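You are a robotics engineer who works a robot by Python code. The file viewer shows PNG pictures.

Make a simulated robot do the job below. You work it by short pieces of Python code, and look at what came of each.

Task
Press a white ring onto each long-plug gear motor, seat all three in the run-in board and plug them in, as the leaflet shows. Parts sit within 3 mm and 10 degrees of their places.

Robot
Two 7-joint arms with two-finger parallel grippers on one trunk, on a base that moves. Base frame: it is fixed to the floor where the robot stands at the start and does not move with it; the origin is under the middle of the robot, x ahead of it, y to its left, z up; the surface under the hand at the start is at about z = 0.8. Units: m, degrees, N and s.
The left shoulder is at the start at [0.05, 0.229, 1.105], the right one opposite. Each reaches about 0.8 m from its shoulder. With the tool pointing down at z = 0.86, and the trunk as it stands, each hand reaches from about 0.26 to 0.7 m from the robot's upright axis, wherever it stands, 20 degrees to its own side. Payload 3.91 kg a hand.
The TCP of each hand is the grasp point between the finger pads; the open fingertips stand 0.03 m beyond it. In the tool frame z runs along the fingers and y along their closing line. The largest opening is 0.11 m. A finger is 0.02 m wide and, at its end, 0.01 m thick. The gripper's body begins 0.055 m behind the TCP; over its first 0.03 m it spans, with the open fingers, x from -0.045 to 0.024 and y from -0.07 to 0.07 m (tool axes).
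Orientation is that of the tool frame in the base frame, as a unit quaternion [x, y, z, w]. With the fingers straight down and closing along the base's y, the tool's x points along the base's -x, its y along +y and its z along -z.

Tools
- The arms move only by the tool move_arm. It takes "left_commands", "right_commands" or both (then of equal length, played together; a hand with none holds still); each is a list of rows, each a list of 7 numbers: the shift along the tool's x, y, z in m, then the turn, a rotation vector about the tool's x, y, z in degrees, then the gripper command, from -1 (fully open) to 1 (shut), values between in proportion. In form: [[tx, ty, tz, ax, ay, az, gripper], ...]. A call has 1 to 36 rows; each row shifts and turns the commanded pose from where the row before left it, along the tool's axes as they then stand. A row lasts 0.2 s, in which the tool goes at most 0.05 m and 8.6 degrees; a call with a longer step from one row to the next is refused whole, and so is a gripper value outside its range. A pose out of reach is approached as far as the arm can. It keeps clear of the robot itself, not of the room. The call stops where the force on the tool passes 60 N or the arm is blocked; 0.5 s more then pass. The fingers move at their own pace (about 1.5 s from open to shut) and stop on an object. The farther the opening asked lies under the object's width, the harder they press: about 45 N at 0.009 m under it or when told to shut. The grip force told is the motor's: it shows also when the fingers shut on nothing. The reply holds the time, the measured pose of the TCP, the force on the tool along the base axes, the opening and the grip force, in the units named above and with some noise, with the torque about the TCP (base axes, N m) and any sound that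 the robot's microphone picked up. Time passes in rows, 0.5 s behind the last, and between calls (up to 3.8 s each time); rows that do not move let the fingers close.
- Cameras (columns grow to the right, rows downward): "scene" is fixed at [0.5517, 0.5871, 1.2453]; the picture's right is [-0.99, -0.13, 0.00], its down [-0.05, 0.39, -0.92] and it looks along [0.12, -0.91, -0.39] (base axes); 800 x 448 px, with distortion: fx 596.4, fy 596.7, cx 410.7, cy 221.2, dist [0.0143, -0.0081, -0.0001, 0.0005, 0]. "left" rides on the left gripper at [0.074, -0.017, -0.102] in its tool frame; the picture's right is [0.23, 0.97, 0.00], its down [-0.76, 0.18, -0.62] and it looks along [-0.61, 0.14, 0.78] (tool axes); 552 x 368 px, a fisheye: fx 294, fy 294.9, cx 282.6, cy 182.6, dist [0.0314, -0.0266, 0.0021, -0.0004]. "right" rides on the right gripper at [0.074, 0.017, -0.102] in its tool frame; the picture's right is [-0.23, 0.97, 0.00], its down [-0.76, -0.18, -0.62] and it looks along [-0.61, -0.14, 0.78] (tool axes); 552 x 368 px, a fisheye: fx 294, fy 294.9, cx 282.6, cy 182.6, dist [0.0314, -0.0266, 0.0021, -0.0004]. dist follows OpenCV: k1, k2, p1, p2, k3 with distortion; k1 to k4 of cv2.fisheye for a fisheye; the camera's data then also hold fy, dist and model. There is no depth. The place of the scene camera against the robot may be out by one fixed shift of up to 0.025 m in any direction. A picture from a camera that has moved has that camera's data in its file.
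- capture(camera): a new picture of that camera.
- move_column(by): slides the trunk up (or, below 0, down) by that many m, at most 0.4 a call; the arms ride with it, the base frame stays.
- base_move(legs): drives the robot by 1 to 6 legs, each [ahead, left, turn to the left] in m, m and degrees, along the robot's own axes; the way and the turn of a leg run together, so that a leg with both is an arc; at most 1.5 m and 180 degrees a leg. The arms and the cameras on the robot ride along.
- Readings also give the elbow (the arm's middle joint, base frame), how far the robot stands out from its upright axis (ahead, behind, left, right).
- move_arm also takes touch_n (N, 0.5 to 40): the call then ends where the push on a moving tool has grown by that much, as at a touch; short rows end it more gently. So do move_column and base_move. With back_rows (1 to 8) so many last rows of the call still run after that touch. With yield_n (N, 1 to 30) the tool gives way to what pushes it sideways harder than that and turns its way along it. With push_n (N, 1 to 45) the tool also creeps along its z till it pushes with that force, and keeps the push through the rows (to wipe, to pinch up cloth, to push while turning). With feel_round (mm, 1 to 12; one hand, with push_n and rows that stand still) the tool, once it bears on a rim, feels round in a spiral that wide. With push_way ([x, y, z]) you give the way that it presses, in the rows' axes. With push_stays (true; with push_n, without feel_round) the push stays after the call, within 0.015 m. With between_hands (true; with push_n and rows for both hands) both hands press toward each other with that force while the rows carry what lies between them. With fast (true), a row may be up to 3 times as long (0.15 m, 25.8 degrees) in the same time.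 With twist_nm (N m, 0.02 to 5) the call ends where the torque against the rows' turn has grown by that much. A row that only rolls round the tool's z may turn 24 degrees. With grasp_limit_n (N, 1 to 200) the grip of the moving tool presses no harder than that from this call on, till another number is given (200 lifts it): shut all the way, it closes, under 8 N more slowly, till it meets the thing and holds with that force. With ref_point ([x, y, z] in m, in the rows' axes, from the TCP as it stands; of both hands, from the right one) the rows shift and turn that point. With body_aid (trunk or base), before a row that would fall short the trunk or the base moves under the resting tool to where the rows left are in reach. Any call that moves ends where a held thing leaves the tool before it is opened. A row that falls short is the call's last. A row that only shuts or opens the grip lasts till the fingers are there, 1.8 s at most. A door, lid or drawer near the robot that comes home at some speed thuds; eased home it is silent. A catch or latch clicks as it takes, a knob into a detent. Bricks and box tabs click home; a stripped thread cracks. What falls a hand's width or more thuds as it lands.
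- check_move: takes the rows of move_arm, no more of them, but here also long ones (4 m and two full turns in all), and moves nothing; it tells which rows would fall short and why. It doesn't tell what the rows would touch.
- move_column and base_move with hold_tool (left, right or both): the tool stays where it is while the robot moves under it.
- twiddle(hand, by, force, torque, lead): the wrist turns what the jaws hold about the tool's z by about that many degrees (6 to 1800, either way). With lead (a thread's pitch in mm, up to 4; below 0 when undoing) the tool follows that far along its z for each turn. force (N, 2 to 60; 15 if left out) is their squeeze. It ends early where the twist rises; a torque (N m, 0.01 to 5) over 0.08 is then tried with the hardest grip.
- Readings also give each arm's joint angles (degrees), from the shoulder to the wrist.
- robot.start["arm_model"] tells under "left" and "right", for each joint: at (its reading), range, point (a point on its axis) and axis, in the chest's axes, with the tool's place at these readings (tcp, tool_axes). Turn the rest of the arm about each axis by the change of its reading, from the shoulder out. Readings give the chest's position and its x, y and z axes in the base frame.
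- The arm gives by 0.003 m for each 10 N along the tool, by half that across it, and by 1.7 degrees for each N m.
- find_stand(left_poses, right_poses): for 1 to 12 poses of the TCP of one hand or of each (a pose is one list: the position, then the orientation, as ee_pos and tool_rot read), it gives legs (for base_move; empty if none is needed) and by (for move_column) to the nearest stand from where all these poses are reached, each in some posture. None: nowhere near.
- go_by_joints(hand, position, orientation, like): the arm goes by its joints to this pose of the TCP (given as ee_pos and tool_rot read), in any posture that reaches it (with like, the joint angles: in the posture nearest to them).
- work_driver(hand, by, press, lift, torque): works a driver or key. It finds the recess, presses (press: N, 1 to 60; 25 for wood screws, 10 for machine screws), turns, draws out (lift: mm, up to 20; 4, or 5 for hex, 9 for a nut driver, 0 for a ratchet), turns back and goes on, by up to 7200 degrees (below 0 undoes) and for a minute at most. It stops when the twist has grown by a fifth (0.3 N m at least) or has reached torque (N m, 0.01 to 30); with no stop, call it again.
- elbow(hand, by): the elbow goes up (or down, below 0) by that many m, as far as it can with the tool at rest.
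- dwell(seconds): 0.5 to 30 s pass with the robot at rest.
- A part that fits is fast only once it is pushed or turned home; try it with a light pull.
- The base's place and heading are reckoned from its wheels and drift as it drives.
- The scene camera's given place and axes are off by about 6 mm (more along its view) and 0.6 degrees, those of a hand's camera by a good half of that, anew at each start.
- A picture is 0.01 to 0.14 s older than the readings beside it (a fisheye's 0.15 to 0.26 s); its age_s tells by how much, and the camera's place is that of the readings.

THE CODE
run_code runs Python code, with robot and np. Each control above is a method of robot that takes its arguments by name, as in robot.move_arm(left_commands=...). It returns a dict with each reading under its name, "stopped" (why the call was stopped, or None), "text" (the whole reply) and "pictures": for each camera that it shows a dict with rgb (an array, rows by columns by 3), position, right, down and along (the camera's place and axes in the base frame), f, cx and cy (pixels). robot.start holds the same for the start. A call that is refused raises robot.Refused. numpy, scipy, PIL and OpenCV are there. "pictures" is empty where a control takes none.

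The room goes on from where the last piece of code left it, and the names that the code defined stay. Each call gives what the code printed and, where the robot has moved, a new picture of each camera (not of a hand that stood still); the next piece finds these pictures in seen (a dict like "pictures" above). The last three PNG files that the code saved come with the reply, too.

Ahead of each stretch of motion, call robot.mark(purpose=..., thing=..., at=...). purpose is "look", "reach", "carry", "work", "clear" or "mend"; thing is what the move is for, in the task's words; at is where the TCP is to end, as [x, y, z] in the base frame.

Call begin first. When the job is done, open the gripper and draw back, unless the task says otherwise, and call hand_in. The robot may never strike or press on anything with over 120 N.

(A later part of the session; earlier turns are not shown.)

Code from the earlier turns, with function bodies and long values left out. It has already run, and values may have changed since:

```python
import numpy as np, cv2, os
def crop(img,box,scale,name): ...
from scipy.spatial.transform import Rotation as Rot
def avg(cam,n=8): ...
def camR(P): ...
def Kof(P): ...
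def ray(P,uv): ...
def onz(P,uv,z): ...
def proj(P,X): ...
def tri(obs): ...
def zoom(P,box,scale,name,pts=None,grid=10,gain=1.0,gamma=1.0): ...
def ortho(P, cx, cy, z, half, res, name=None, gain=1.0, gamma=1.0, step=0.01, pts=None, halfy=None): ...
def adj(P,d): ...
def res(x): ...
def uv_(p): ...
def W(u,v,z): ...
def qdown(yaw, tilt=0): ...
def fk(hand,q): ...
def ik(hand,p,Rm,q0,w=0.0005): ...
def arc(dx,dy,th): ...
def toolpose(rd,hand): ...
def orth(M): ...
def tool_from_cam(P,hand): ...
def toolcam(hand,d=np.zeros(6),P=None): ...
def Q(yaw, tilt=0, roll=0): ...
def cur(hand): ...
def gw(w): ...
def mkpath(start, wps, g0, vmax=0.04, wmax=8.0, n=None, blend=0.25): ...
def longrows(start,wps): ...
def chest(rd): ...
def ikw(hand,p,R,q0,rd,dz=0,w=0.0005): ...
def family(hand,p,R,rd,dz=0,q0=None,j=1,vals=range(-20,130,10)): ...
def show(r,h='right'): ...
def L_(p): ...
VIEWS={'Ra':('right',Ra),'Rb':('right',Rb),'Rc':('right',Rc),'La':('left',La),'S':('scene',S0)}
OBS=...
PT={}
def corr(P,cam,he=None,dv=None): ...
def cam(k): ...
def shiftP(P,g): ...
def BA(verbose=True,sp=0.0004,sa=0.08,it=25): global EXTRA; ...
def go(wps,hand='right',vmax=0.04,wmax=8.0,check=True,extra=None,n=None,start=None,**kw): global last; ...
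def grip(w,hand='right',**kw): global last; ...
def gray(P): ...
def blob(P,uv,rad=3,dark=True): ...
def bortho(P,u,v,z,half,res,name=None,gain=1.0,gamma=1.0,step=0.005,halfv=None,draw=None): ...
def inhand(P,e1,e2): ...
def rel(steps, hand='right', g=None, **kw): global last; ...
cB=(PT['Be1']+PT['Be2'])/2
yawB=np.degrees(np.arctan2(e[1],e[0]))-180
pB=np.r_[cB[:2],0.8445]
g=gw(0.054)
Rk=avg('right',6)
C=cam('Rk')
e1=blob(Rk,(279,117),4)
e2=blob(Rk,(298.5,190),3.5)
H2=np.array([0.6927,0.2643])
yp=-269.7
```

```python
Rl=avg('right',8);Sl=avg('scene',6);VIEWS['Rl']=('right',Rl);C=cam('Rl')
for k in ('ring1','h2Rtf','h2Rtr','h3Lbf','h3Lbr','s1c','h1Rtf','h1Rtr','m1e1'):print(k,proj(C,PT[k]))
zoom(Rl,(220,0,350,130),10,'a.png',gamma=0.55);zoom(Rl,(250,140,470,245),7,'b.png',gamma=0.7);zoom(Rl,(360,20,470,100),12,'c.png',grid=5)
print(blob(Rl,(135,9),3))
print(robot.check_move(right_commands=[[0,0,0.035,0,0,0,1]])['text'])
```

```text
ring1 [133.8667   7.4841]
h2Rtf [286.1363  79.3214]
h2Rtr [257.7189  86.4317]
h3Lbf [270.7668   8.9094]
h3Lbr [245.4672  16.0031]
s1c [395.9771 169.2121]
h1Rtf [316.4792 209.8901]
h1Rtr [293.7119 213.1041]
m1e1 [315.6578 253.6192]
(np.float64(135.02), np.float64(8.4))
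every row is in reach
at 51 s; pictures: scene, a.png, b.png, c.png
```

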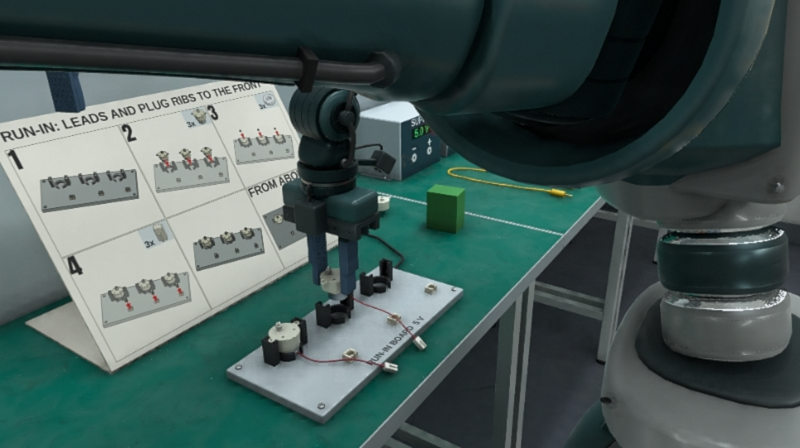

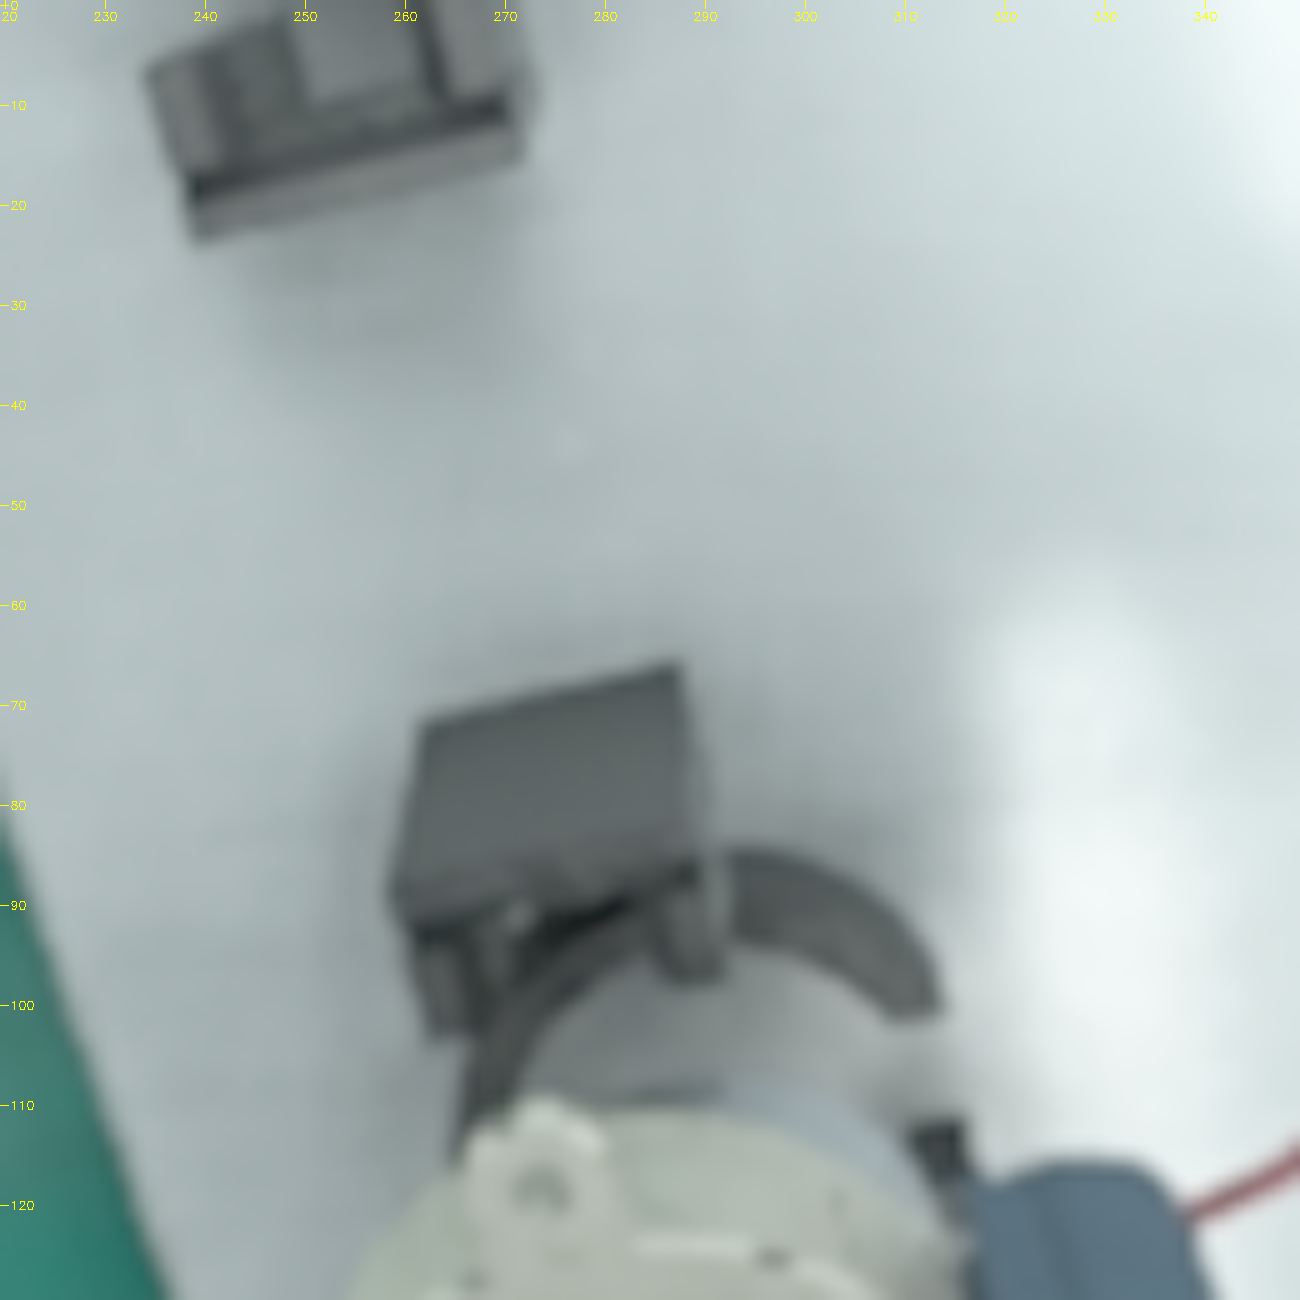

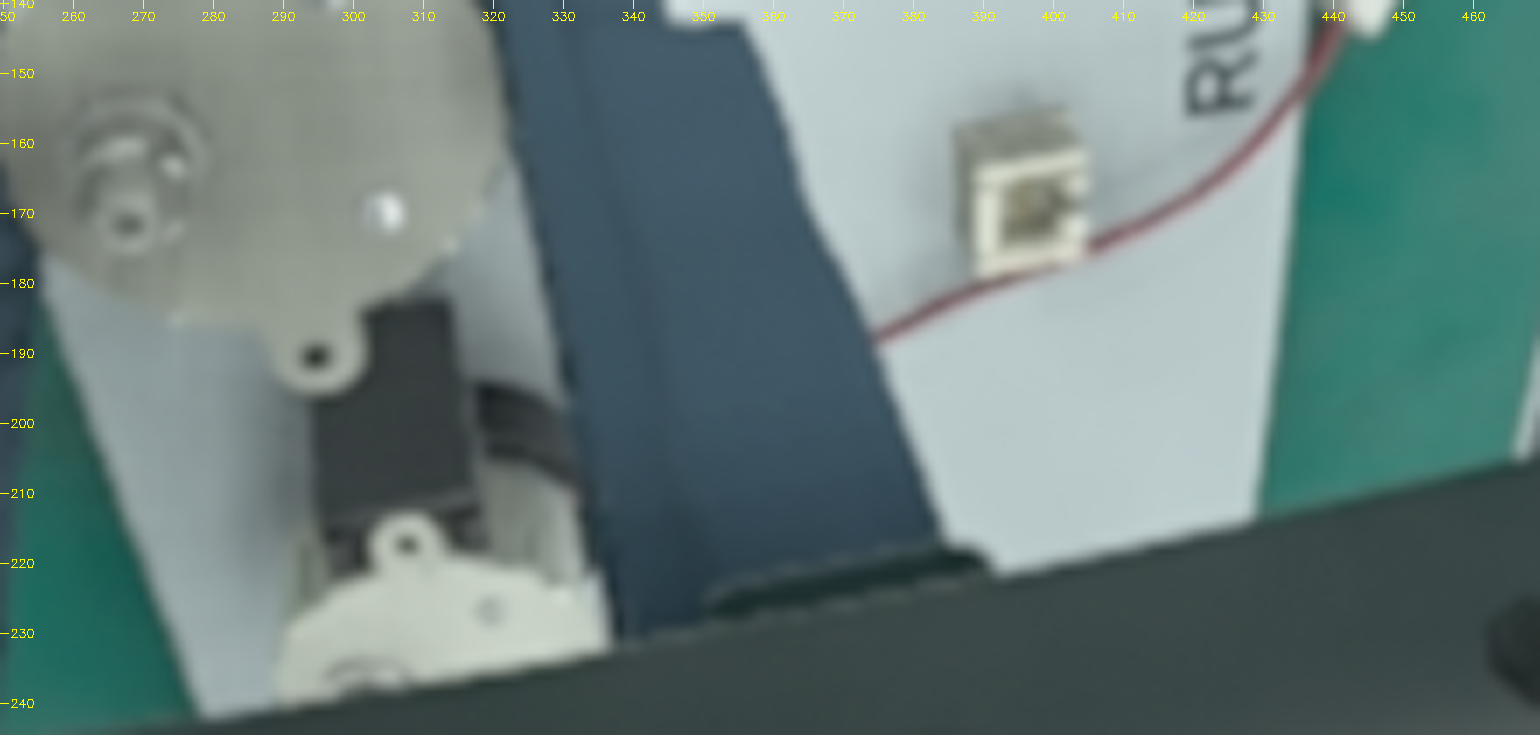

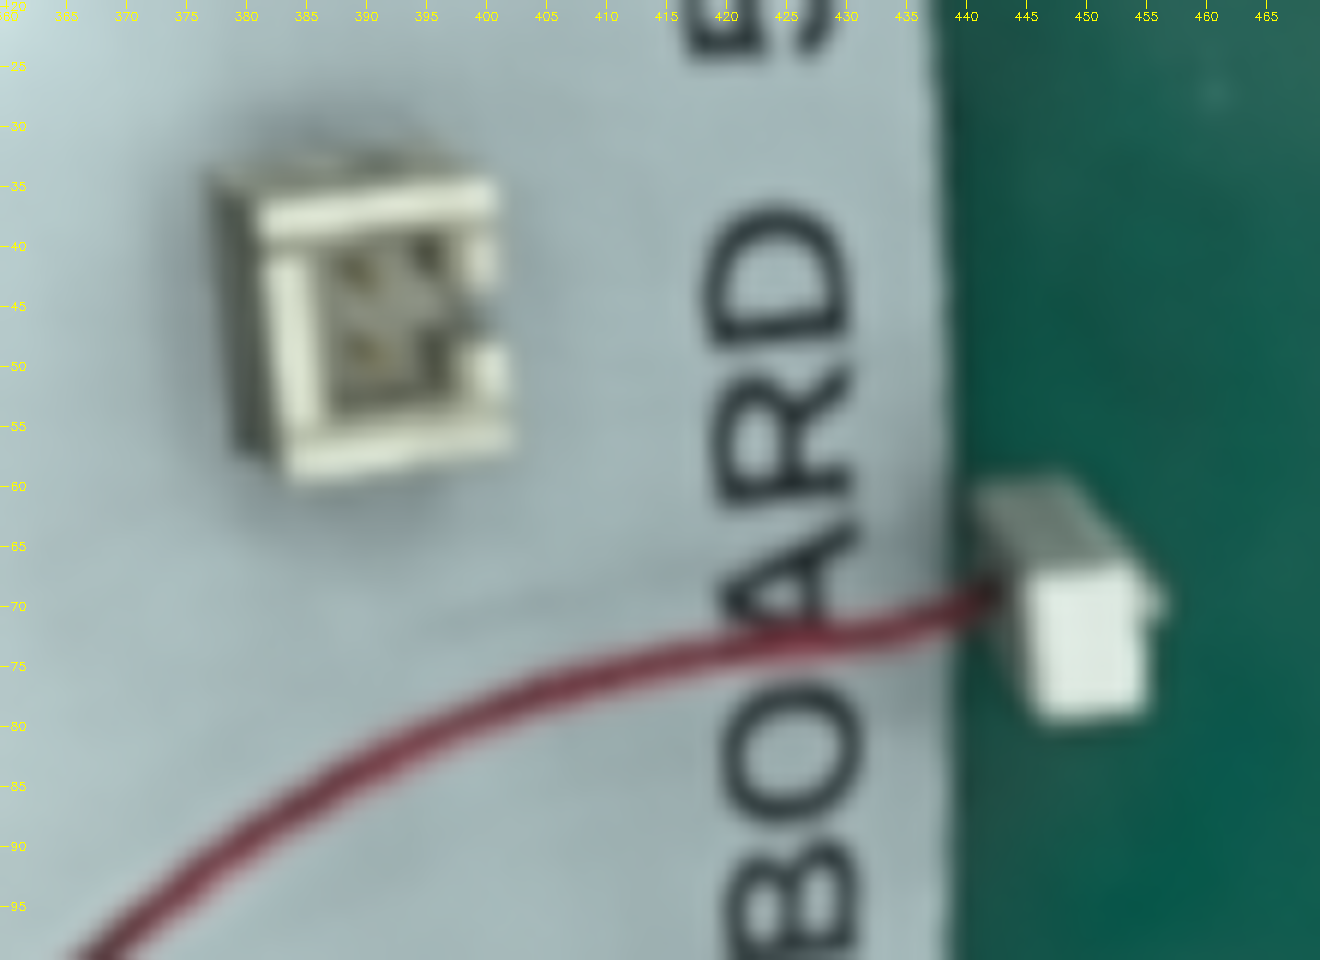

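```python
OBS['ring1']['Rl']=(135,8.6)
OBS['h2Rbf']={'Rl':(287.5,65.6),'S':(353.3,308.3)};OBS['h2Rbr']={'Rl':(261.5,71.5)}
OBS['h2Rtr']['Rl']=(258.3,88.7)
OBS['h3Ltr']={'Rl':(239.3,24.3),'S':(359,273.5)};OBS['h3Ltf']={'Rl':(272,16),'S':(367.7,276.2)}
OBS['s1c']['Rl']=(396.8,169.7);OBS['s2c']={'Rl':(391.7,47),'La':(295,7),'S':(393.7,316.6),'Rc':(5.5,152.8)}
OBS['h1Rtf']['Rl']=(317.3,210.5);OBS['h1Rtr']['Rl']=(295,213.5);OBS['h1Rbf']={'Rl':(313.8,182.2),'S':(307,342)}
import time;t0=time.time()
BA(sp=0.0007,sa=0.1);print(time.time()-t0)
for k in PT:
    if k[0] in 'hsc': print(k,uv_(PT[k]))
C=cam('Rl');p,R=C['tool']
e1=(274,118.6);e2=blob(Rl,(294.7,190.3),3);print(e1,e2,inhand(Rl,e1,e2),blob(Rl,(267.9,171.3),2.5))
mh,ma=inhand(Rl,e1,e2);mh=np.array([-0.0006,mh[1],0.0157]);print('motor',uv_(p+R@mh),'tool x',uv_(R[:,0]),'z',uv_(R[:,2]))
print('h2 right base',uv_(onz(C,OBS['h2Rbr']['Rl'],0.8115)),uv_(onz(C,OBS['h2Rbf']['Rl'],0.8115)))
```

```text
cost 109.57591716763633 HE right [-0.0005 -0.0019  0.0012 -0.4511  0.32    0.1109] sd [0.0004 0.0002 0.0009 0.0606 0.0768 0.0737] 
left [-0.0014  0.0004 -0.0002  0.113   0.2676  0.3109] scene [-0.0004 -0.006  -0.0177  0.4861 -0.1943  0.5034] extra [ 0.0085 -0.0015  0.2764  0.0094  0.0008  0.0297]
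finger right [ 0.1  0.6 -0.1  0.  -0.2 -0.5  0.   0.5 -0.2 -0.   0.  -0.4]
finger left [-0.1  0.3 -0.  -0.6 -0.3 -0.2  0.1  0.3]
Ra rms 0.14 [ 0.83  0.75  0.71  0.16 -0.13 -0.04] []
Rb rms 0.19 [-0.59 -0.   -0.03 -0.03  0.02 -0.02] []
Rc rms 0.19 [-0.25 -0.69 -0.57 -0.06  0.06  0.36] [('s2c', array([0.3, 0.7]))]
La rms 0.16 [ 1.47  0.69  0.73  0.   -0.01 -0.04] []
S rms 0.16  []
R0 rms 0.44 [ 0.31  0.1  -0.12 -0.02  0.04 -0.05] [('corner_fr', array([1.4, 0.2]))]
L0 rms 0.24 [-0.3  -0.1  -0.34 -0.02  0.05  0.01] []
Rd rms 0.09 [-0.06 -0.22 -0.23  0.02 -0.08  0.01] []
Rg rms 0.18 [ 0.42  0.6   0.13  0.04 -0.07 -0.08] []
Rf rms 0.07 [-0.58 -0.44 -0.11 -0.01  0.02 -0.01] []
Rh rms 0.13 [-1.36 -0.05  0.29  0.04  0.05  0.02] []
Ri rms 0.10 [-0.02 -0.88 -0.24 -0.03  0.04  0.06] []
Rk rms 0.08 [0.04 1.18 0.13 0.03 0.01 0.02] []
Rl rms 0.09 [ 0.22 -0.76 -0.22  0.01 -0.03 -0.06] []
8.50027871131897
screw_rr [0.7178 0.1254 0.8122]
corner_rr [0.7278 0.1154 0.8103]
corner_rl [0.7256 0.4146 0.8119]
screw_rl [0.7164 0.4049 0.8131]
screw_fl [0.5968 0.4042 0.8134]
corner_fl [0.5871 0.4138 0.8115]
screw_fr [0.5984 0.1245 0.8123]
corner_fr [0.5887 0.1148 0.8101]
h1Rtf [0.6844 0.3273 0.8427]
h1Rtr [0.6998 0.3271 0.8422]
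h1Lbf [0.6839 0.3827 0.8125]
h1Lbr [0.6996 0.3826 0.8122]
h2Rtf [0.685  0.2368 0.8412]
h2Rtr [0.7001 0.2375 0.8421]
h3Lbf [0.6857 0.2026 0.8122]
h3Lbr [0.7003 0.2031 0.8124]
s1c [0.6221 0.3246 0.8187]
h1Ltf [0.6839 0.3825 0.8437]
h1Ltr [0.7006 0.382  0.8421]
h2Lbr [0.7002 0.292  0.8114]
h2Lbf [0.6846 0.2926 0.812 ]
h2Rbf [0.6846 0.2376 0.8113]
h3Ltr [0.7003 0.2033 0.8425]
h3Ltf [0.6847 0.2033 0.8429]
s2c [0.6226 0.235  0.8185]
h1Rbf [0.6843 0.3275 0.812 ]
(274, 118.6) (np.float64(294.71), np.float64(190.49)) (array([ 0.0002, -0.    ,  0.0145]), np.float64(-0.6041286312386429)) (np.float64(267.94), np.float64(171.61))
motor [0.6923 0.2641 0.8693] tool x [ 0.004  -1.     -0.0028] z [ 0.0064  0.0028 -1.    ]
h2 right base [0.7006 0.2375 0.8115] [0.6846 0.2375 0.8115]
at 51 s; pictures: none, as the robot has not moved
```

```python
robot.mark(purpose='work',thing='long-plug gear motor',at=L_(W(0.692,0.2647,0.8558)))
r=rel([(0.0003,0.0006,-0.004)]+[(0,0,-0.0045)]*4+[(0,0,-0.002)]*8,touch_n=10)
```

```text
{'stopped': "stopped in row 13 (right hand): the force on the tool changed by as much as was asked; the commanded pose now lies on the row's line, as far along as the tool got", 'right_ee_pos': [0.741, -0.0482, 0.8553], 'right_force': [-2.8, 1.1, 1.3], 'right_moment': [0.0, 0.07, -0.1], 'right_gripper_width': 0.0337, 'right_grip_force': 45.2, 'right_joint angles': [111.1, -14.1, -146.6, 96.4, -59.7, 30.5, 172.6]}
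[] [("right joints allow a turn about the tool's z of", [0.0, -350.0]), ('stopped in row 13 (right hand)', "the force on the tool changed by as much as was asked; the commanded pose now lies on the row's line, as far along as the tool got")]
at [0.693  0.2661 0.8542] moved mm [  1.2927   2.137  -30.961 ] deg [ 0.0992  0.2021 -0.2136]
at 55 s; pictures: scene, right
```

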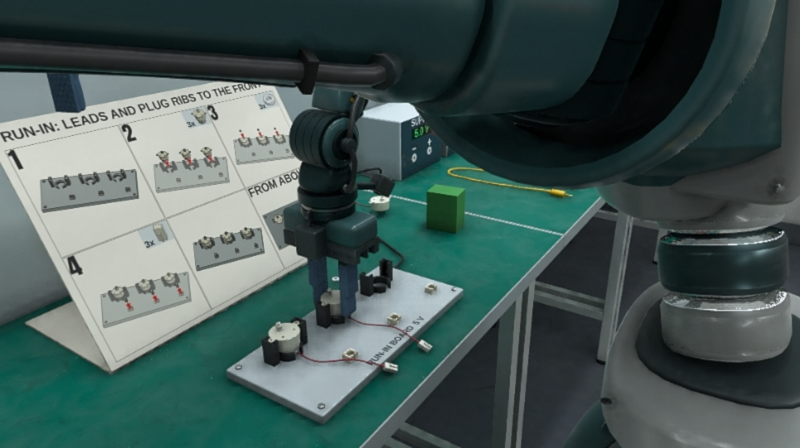

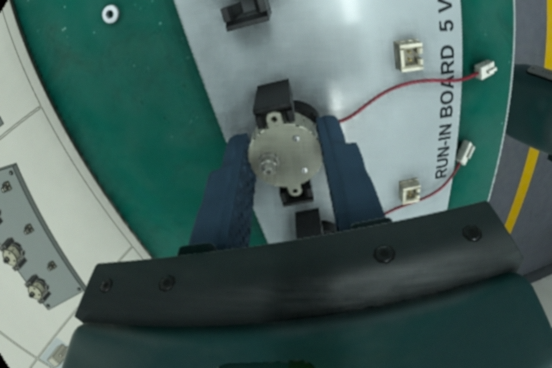

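```python
Rm_=avg('right',8);Sm=avg('scene',8);VIEWS['Rm']=('right',Rm_)
zoom(Rm_,(210,0,350,240),6,'a.png',gamma=0.6);zoom(Rm_,(380,30,520,220),8,'b.png');zoom(Sm,(250,280,450,390),7.5,'c.png',gamma=0.7)
cC=(PT['Ce1']+PT['Ce2'])/2; e=uv_(PT['Ce2']-PT['Ce1']); yawC=np.degrees(np.arctan2(e[1],e[0]))-180; print(uv_(cC),yawC)
s=cur('right')
for yb,yp in ((yawC,-269.7),(yawC-180,-89.7)):
    w=[(W(0.692,0.265,0.91),Q(-269.7),0),(W(0.77,0.10,0.95),Q((yb-270)/2),0),(cC+[0,0,0.09],Q(yb),0),(cC+[0,0,0.016],Q(yb),0),(cC+[0,0,0.15],Q(yb),0),(W(0.72,0.08,0.99),Q((yb+yp)/2),0),(W(0.65,0.175,0.96),Q(yp),0),(W(0.692,0.175,0.885),Q(yp),0),(W(0.692,0.175,0.855),Q(yp),0)]
    print(yb,robot.check_move(right_commands=longrows(s,w))['text'])
```

```text
[ 0.859  -0.0666  0.8275] -109.50553208439723
-109.50553208439723 right hand would fall short: row 8, 9 (row 8: joint 3, 7 at its end (1 is at the shoulder); short by 0.046 m and 1.0 degrees; another posture of the arm reaches the last pose; with body_aid the robot looks for a place from which the rows are in reach)
-289.50553208439726 every row is in reach
at 55 s; pictures: scene, a.png, b.png, c.png
```

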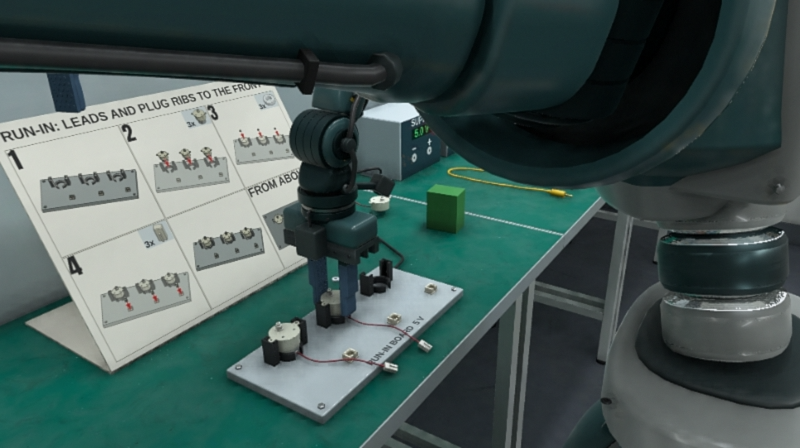

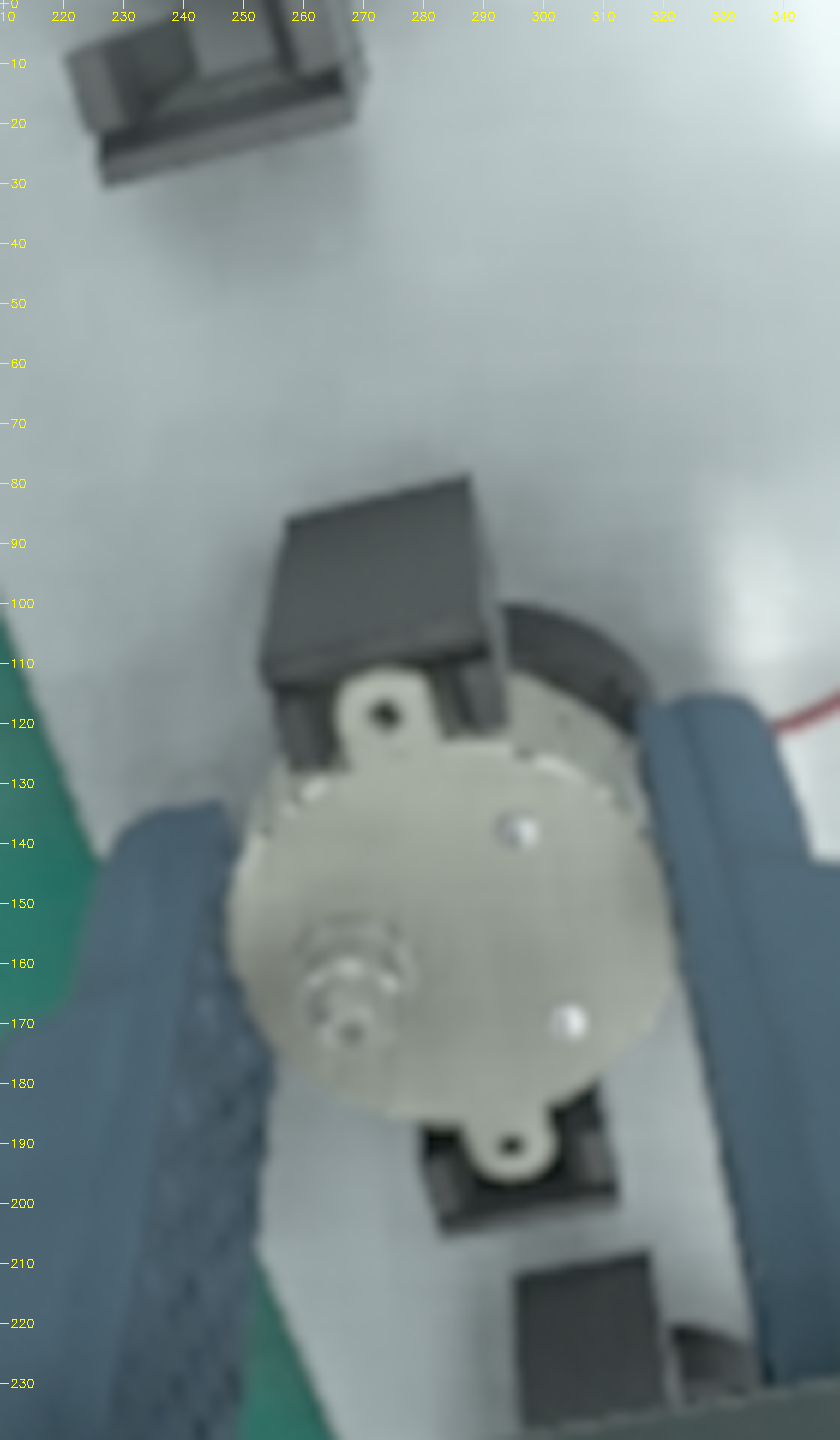

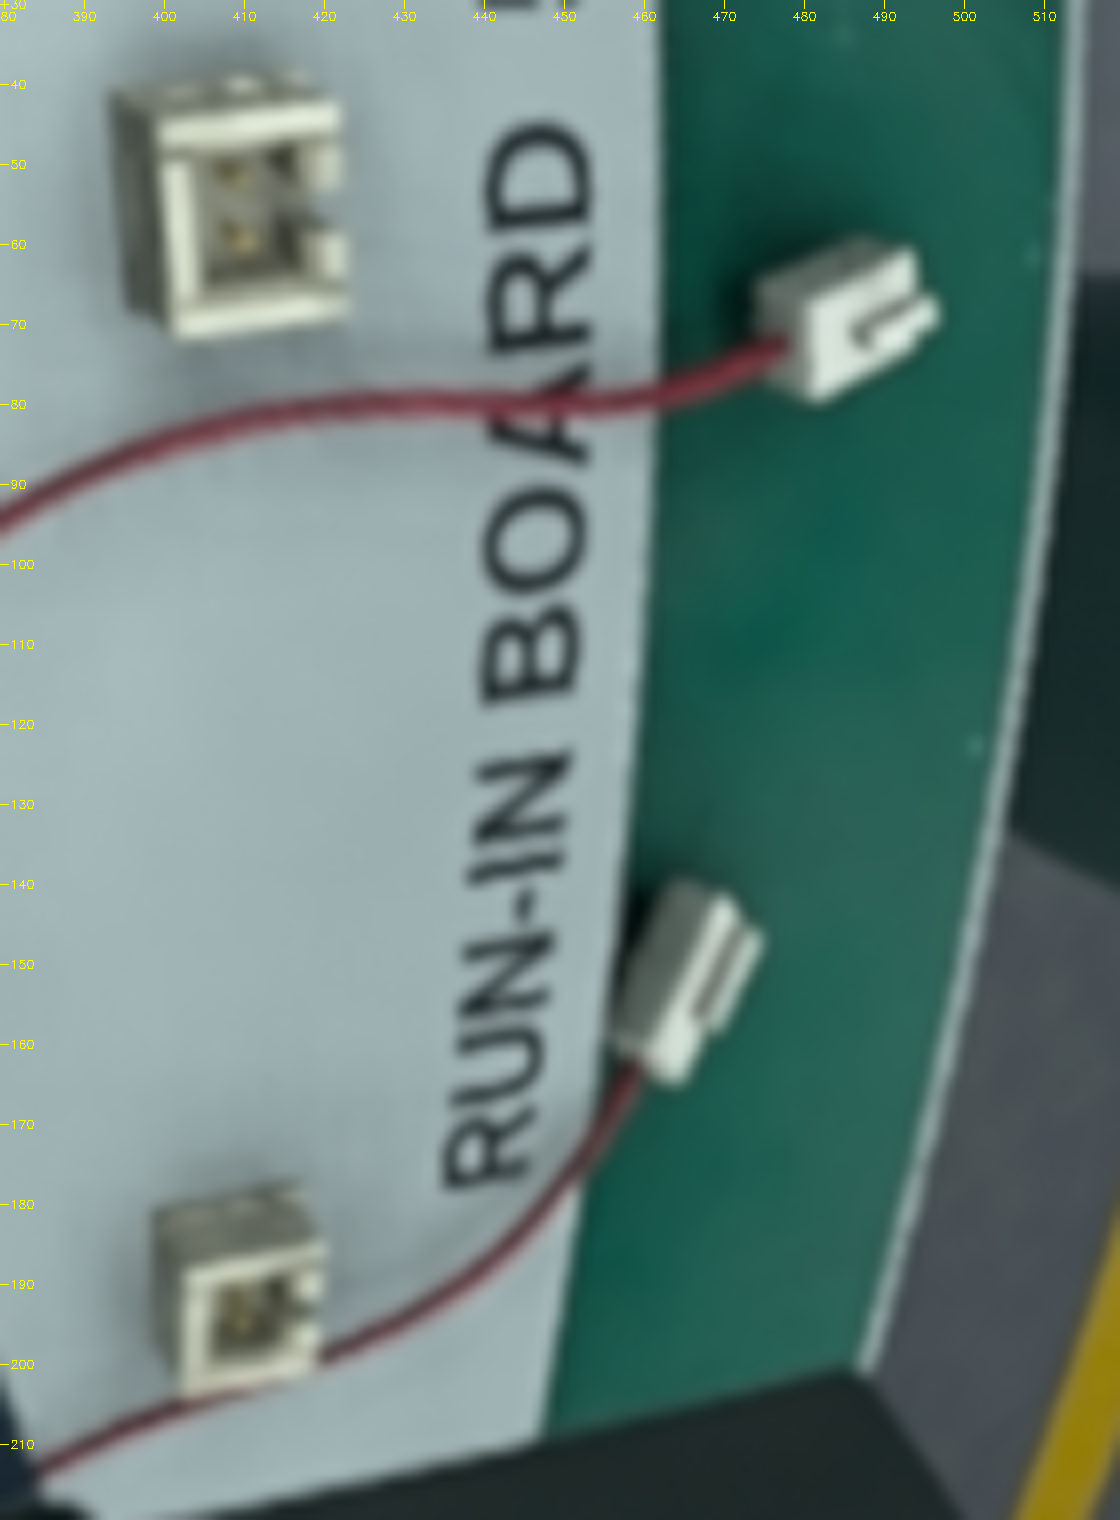

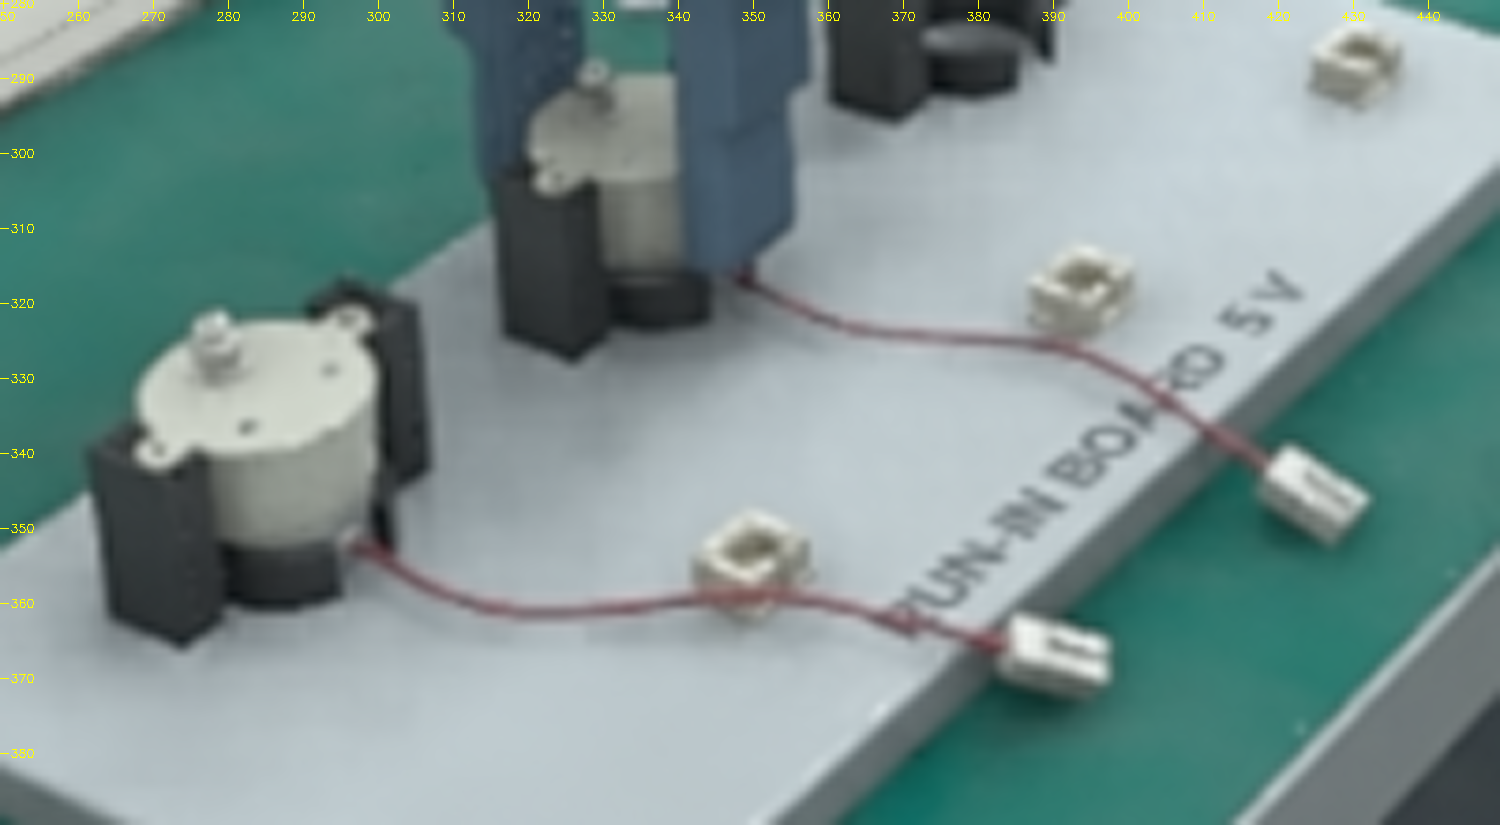

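```python
robot.mark(purpose='clear',thing='long-plug gear motor',at=L_(W(0.692,0.265,0.9)))
r=rel([(0,0,0),(0,0,0),(0,0,0.003)],g=[gw(0.052)]*3)
yawC2=yawC-180;g=gw(0.056)
robot.mark(purpose='reach',thing='long-plug gear motor',at=L_(np.r_[cC[:2],0.8445]))
r=go([(W(0.692,0.264,0.92),Q(-269.7),g),(W(0.76,0.03,0.945),Q(-283),g),(W(0.855,-0.064,0.93),Q(yawC2),g),(np.r_[cC[:2],0.895],Q(yawC2),g)],vmax=0.03)
```

```text
{'stopped': None, 'right_ee_pos': [0.7421, -0.0475, 0.8593], 'right_force': [-0.4, 0.6, 0.4], 'right_moment': [0.0, -0.02, 0.02], 'right_gripper_width': 0.0515, 'right_grip_force': 0.0, 'right_joint angles': [111.7, -13.8, -146.3, 96.7, -59.5, 30.8, 172.4]}
[] [("right joints allow a turn about the tool's z of", [0.0, -350.0])]
at [0.6937 0.2668 0.8573] moved mm [0.7561 0.6934 3.0512] deg [ 0.0138  0.0776 -0.0132]
{'stopped': None, 'right_ee_pos': [0.7518, -0.4207, 0.8954], 'right_force': [-0.6, -0.8, 0.5], 'right_moment': [0.01, -0.01, 0.0], 'right_gripper_width': 0.0556, 'right_grip_force': 0.1, 'right_joint angles': [96.2, 43.1, -124.8, 75.5, -76.6, 62.0, 138.3]}
[] [("right joints allow a turn about the tool's z of", [40.0, -310.0])]
rows 18 at [ 0.8599 -0.0681  0.8949] err mm [ 0.8661 -1.5835 -0.077 ] deg [-0.0582  0.0315  0.0755]
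at 60 s; pictures: scene, right
```

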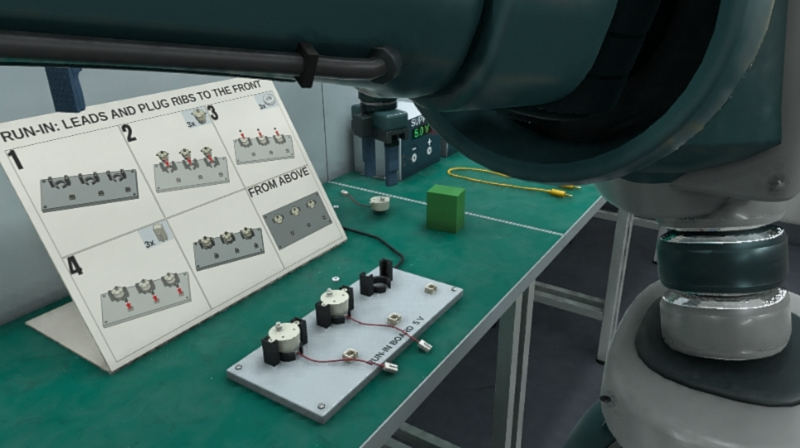

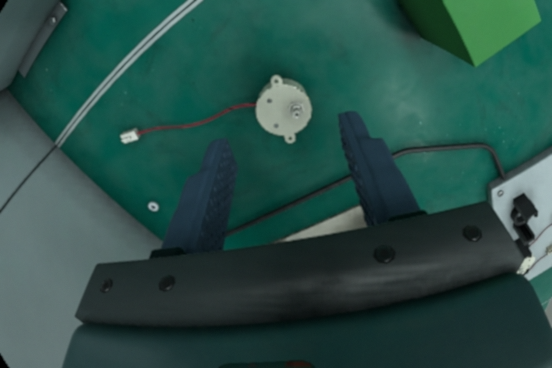

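```python
Rn=avg('right',8);VIEWS['Rn']=('right',Rn);C=cam('Rn')
for k in ('Ce1','Ce2','ring2','ring3','box3','box4','box1','screw_rr','corner_rr'):print(k,proj(C,PT[k]))
zoom(Rn,(60,60,330,260),5.5,'a.png');zoom(Rn,(440,0,552,280),5,'b.png')
```

```text
Ce1 [278.7271  80.5457]
Ce2 [293.8693 140.9984]
ring2 [208.0386 172.8621]
ring3 [153.5153 207.7425]
box3 [482.2899  69.6641]
box4 [449.5836   1.9181]
box1 [546.556  23.072]
screw_rr [503.1932 195.9248]
corner_rr [494.0943 192.7303]
at 60 s; pictures: a.png, b.png
```

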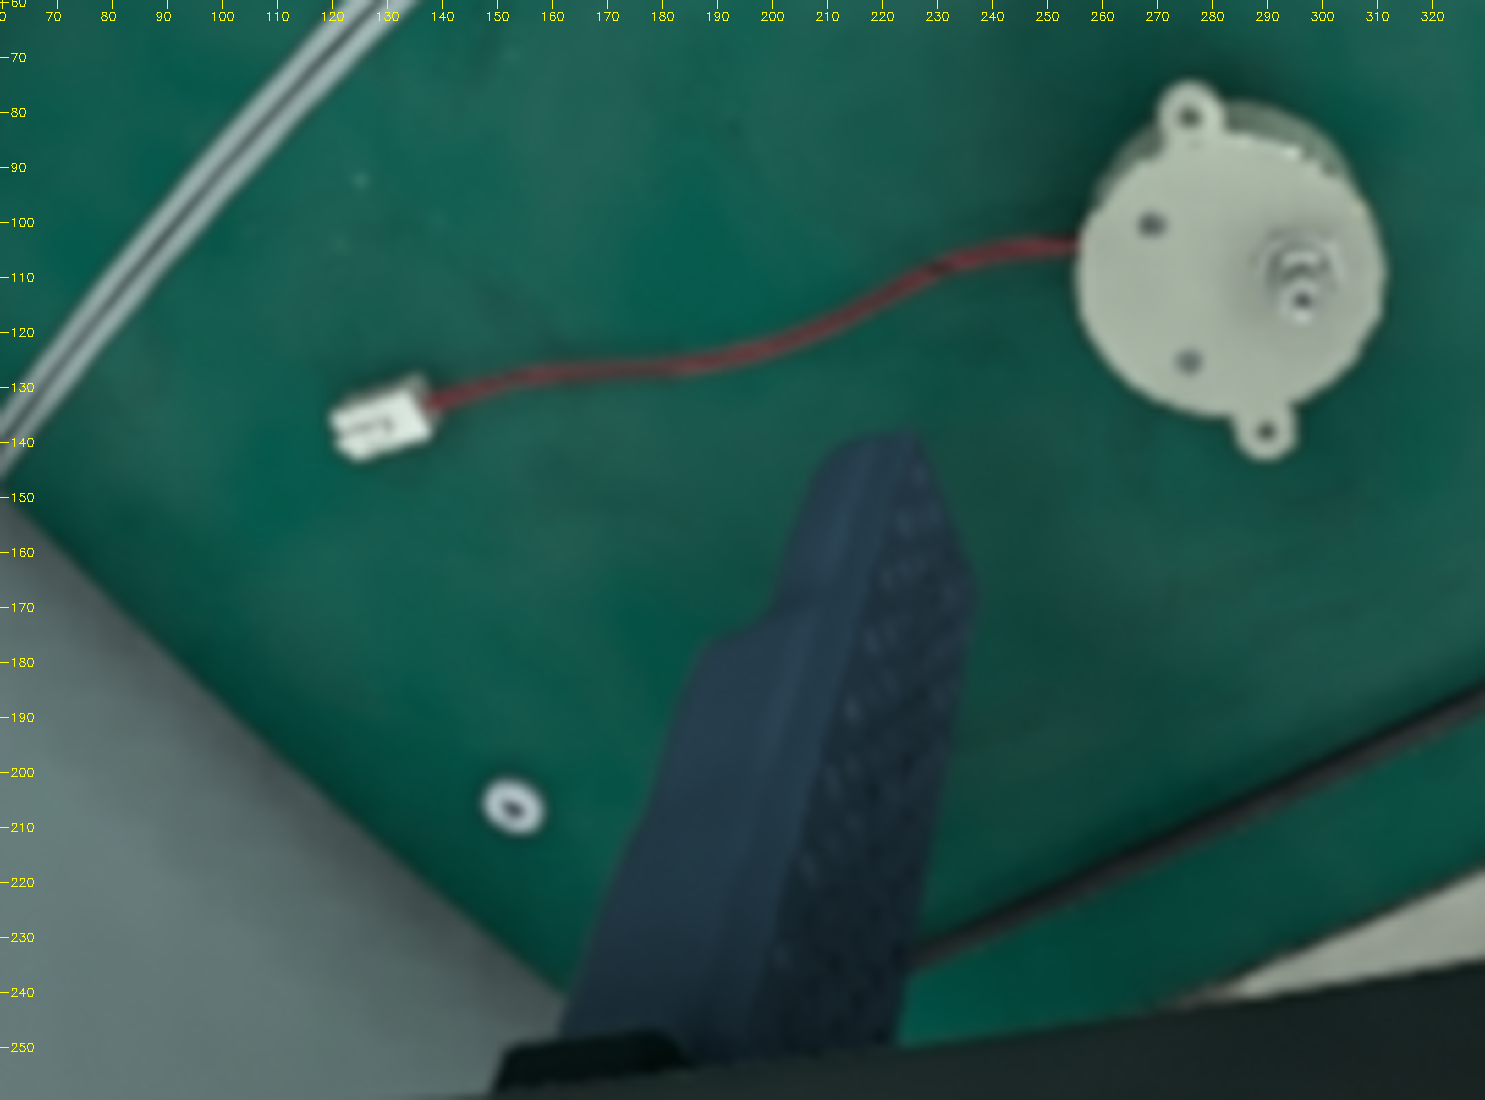

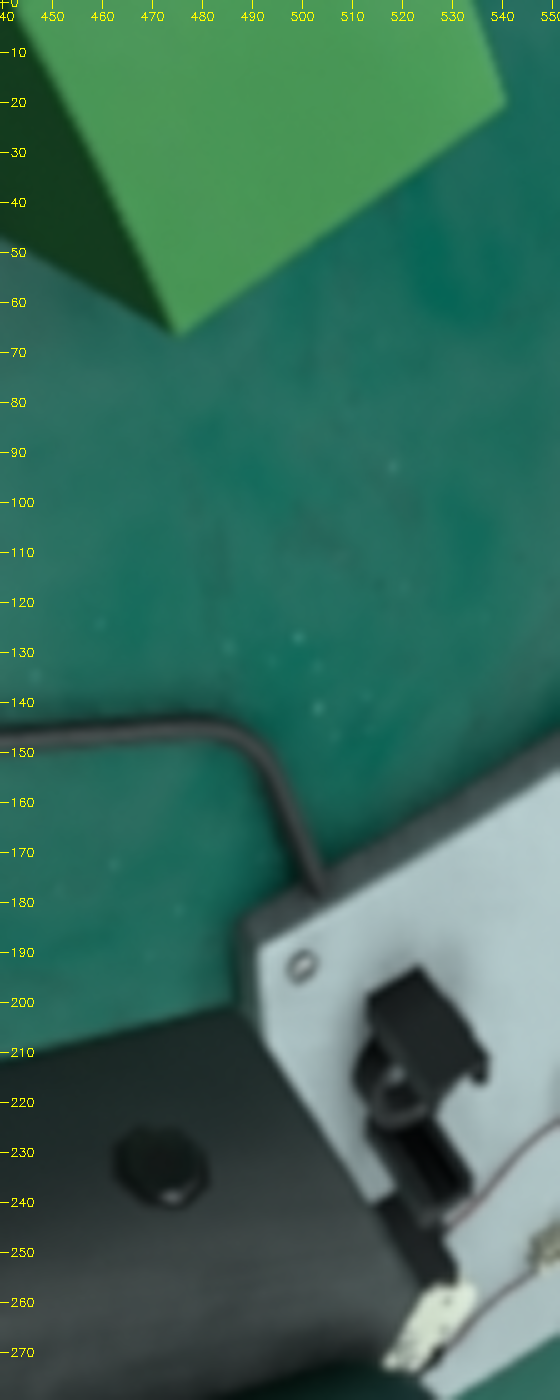

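```python
e1=blob(Rn,(276,80.9),3);e2=blob(Rn,(289.9,138),3)
OBS['Ce1']['Rn']=e1;OBS['Ce2']['Rn']=e2;OBS['ring3']['Rn']=(153,206.3);OBS['box3']['Rn']=(475,67);OBS['box1']['Rn']=(541,20);OBS['screw_rr']['Rn']=(500,192.8);OBS['corner_rr']['Rn']=(491,189)
mh,ma=inhand(Rn,e1,e2);print(mh,ma)
p,R=cur('right');print('motor by this view',uv_(p+R.apply(mh)))
BA(sp=0.001,sa=0.12)
for k in ('Ce1','Ce2','ring2','ring3'):print(k,uv_(PT[k]))
C=cam('Rn');print('wall',[uv_(onz(C,q,0.80)) for q in [(63,152),(110,196),(162,240)]])
```

```text
[-0.0021 -0.0011  0.0727] 0.6072195984093368
motor by this view [ 0.8616 -0.0666  0.8222]
cost 117.2829974591741 HE right [-0.0002 -0.0018  0.0012 -0.4375  0.2384  0.1142] sd [0.0004 0.0002 0.0009 0.0648 0.0751 0.0819] 
left [-0.0014  0.0004 -0.0003  0.1492  0.2937  0.2887] scene [-0.0004 -0.0053 -0.0177  0.4584 -0.1626  0.5276] extra [ 0.0084 -0.0018  0.3003  0.0095  0.0008  0.0298]
finger right [-0.   0.6 -0.2  0.  -0.2 -0.5  0.   0.4 -0.2  0.  -0.1 -0.3]
finger left [-0.1  0.3 -0.  -0.7 -0.2 -0.1  0.1  0.4]
Ra rms 0.18 [ 1.    0.63  0.88  0.12 -0.08  0.01] [('Ce1', array([ 0.6, -0.1]))]
Rb rms 0.18 [-0.79 -0.14 -0.12 -0.05  0.02  0.02] []
Rc rms 0.19 [-0.2  -0.99 -0.81 -0.07  0.06  0.34] [('s2c', array([0.3, 0.8]))]
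La rms 0.19 [ 2.01  0.86  0.83 -0.01  0.03 -0.04] []
S rms 0.17  []
R0 rms 0.45 [ 0.34  0.03 -0.25 -0.04  0.08 -0.04] [('corner_fr', array([1.4, 0.2]))]
L0 rms 0.22 [-0.32 -0.03 -0.39 -0.02  0.04  0.01] []
Rd rms 0.09 [-0.13 -0.51 -0.45 -0.01 -0.11 -0.01] []
Rg rms 0.18 [ 0.59  0.69 -0.07  0.08 -0.08 -0.06] []
Rf rms 0.07 [-0.53 -0.8  -0.22 -0.02  0.01 -0.02] []
Rh rms 0.13 [-1.22  0.02  0.02  0.06  0.05  0.02] []
Ri rms 0.10 [ 0.09 -0.84 -0.6  -0.03  0.05  0.08] []
Rk rms 0.08 [0.11 0.83 0.01 0.03 0.01 0.03] []
Rl rms 0.09 [ 0.38 -0.83 -0.43  0.   -0.04 -0.05] []
Rn rms 0.15 [-0.97  1.16  2.91  0.2  -0.04 -0.18] []
Ce1 [ 0.8523 -0.0861  0.8283]
Ce2 [ 0.8669 -0.047   0.8266]
ring2 [ 0.9493 -0.0464  0.8008]
ring3 [ 1.025  -0.0446  0.7994]
wall [array([ 1.0569, -0.1454,  0.8   ]), array([ 1.0557, -0.0803,  0.8   ]), array([ 1.0556, -0.0056,  0.8   ])]
at 60 s; pictures: none, as the robot has not moved
```

```python
p,R=cur('right');tp=p+R.apply([-0.0021,-0.001,0.0545]);tR=R*Rot.from_euler('z',0.5,degrees=True)
robot.mark(purpose='reach',thing='long-plug gear motor',at=L_(tp))
r=go([(tp,tR,gw(0.052))],vmax=0.016)
Ro=avg('right',6);zoom(Ro,(235,90,345,210),8,'a.png')
e1=blob(Ro,(276,116),4.5);e2=blob(Ro,(295,188),4);print(e1,e2,inhand(Ro,e1,e2))
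```

```text
{'stopped': None, 'right_ee_pos': [0.7544, -0.4196, 0.841], 'right_force': [-0.1, 0.5, 0.9], 'right_moment': [0.01, 0.04, 0.0], 'right_gripper_width': 0.0518, 'right_grip_force': 0.0, 'right_joint angles': [88.7, 39.7, -124.5, 69.2, -77.0, 56.9, 137.0]}
[] [("right joints allow a turn about the tool's z of", [40.0, -310.0])]
rows 6 at [ 0.8611 -0.0647  0.8403] err mm [-0.4202  1.8768 -0.1045] deg [ 0.1009 -0.019   0.1931]
(np.float64(275.92), np.float64(116.9)) (np.float64(294.58), np.float64(189.84)) (array([0.0012, 0.0006, 0.0138]), np.float64(0.7621384459478748))
at 61 s; pictures: scene, right, a.png
```

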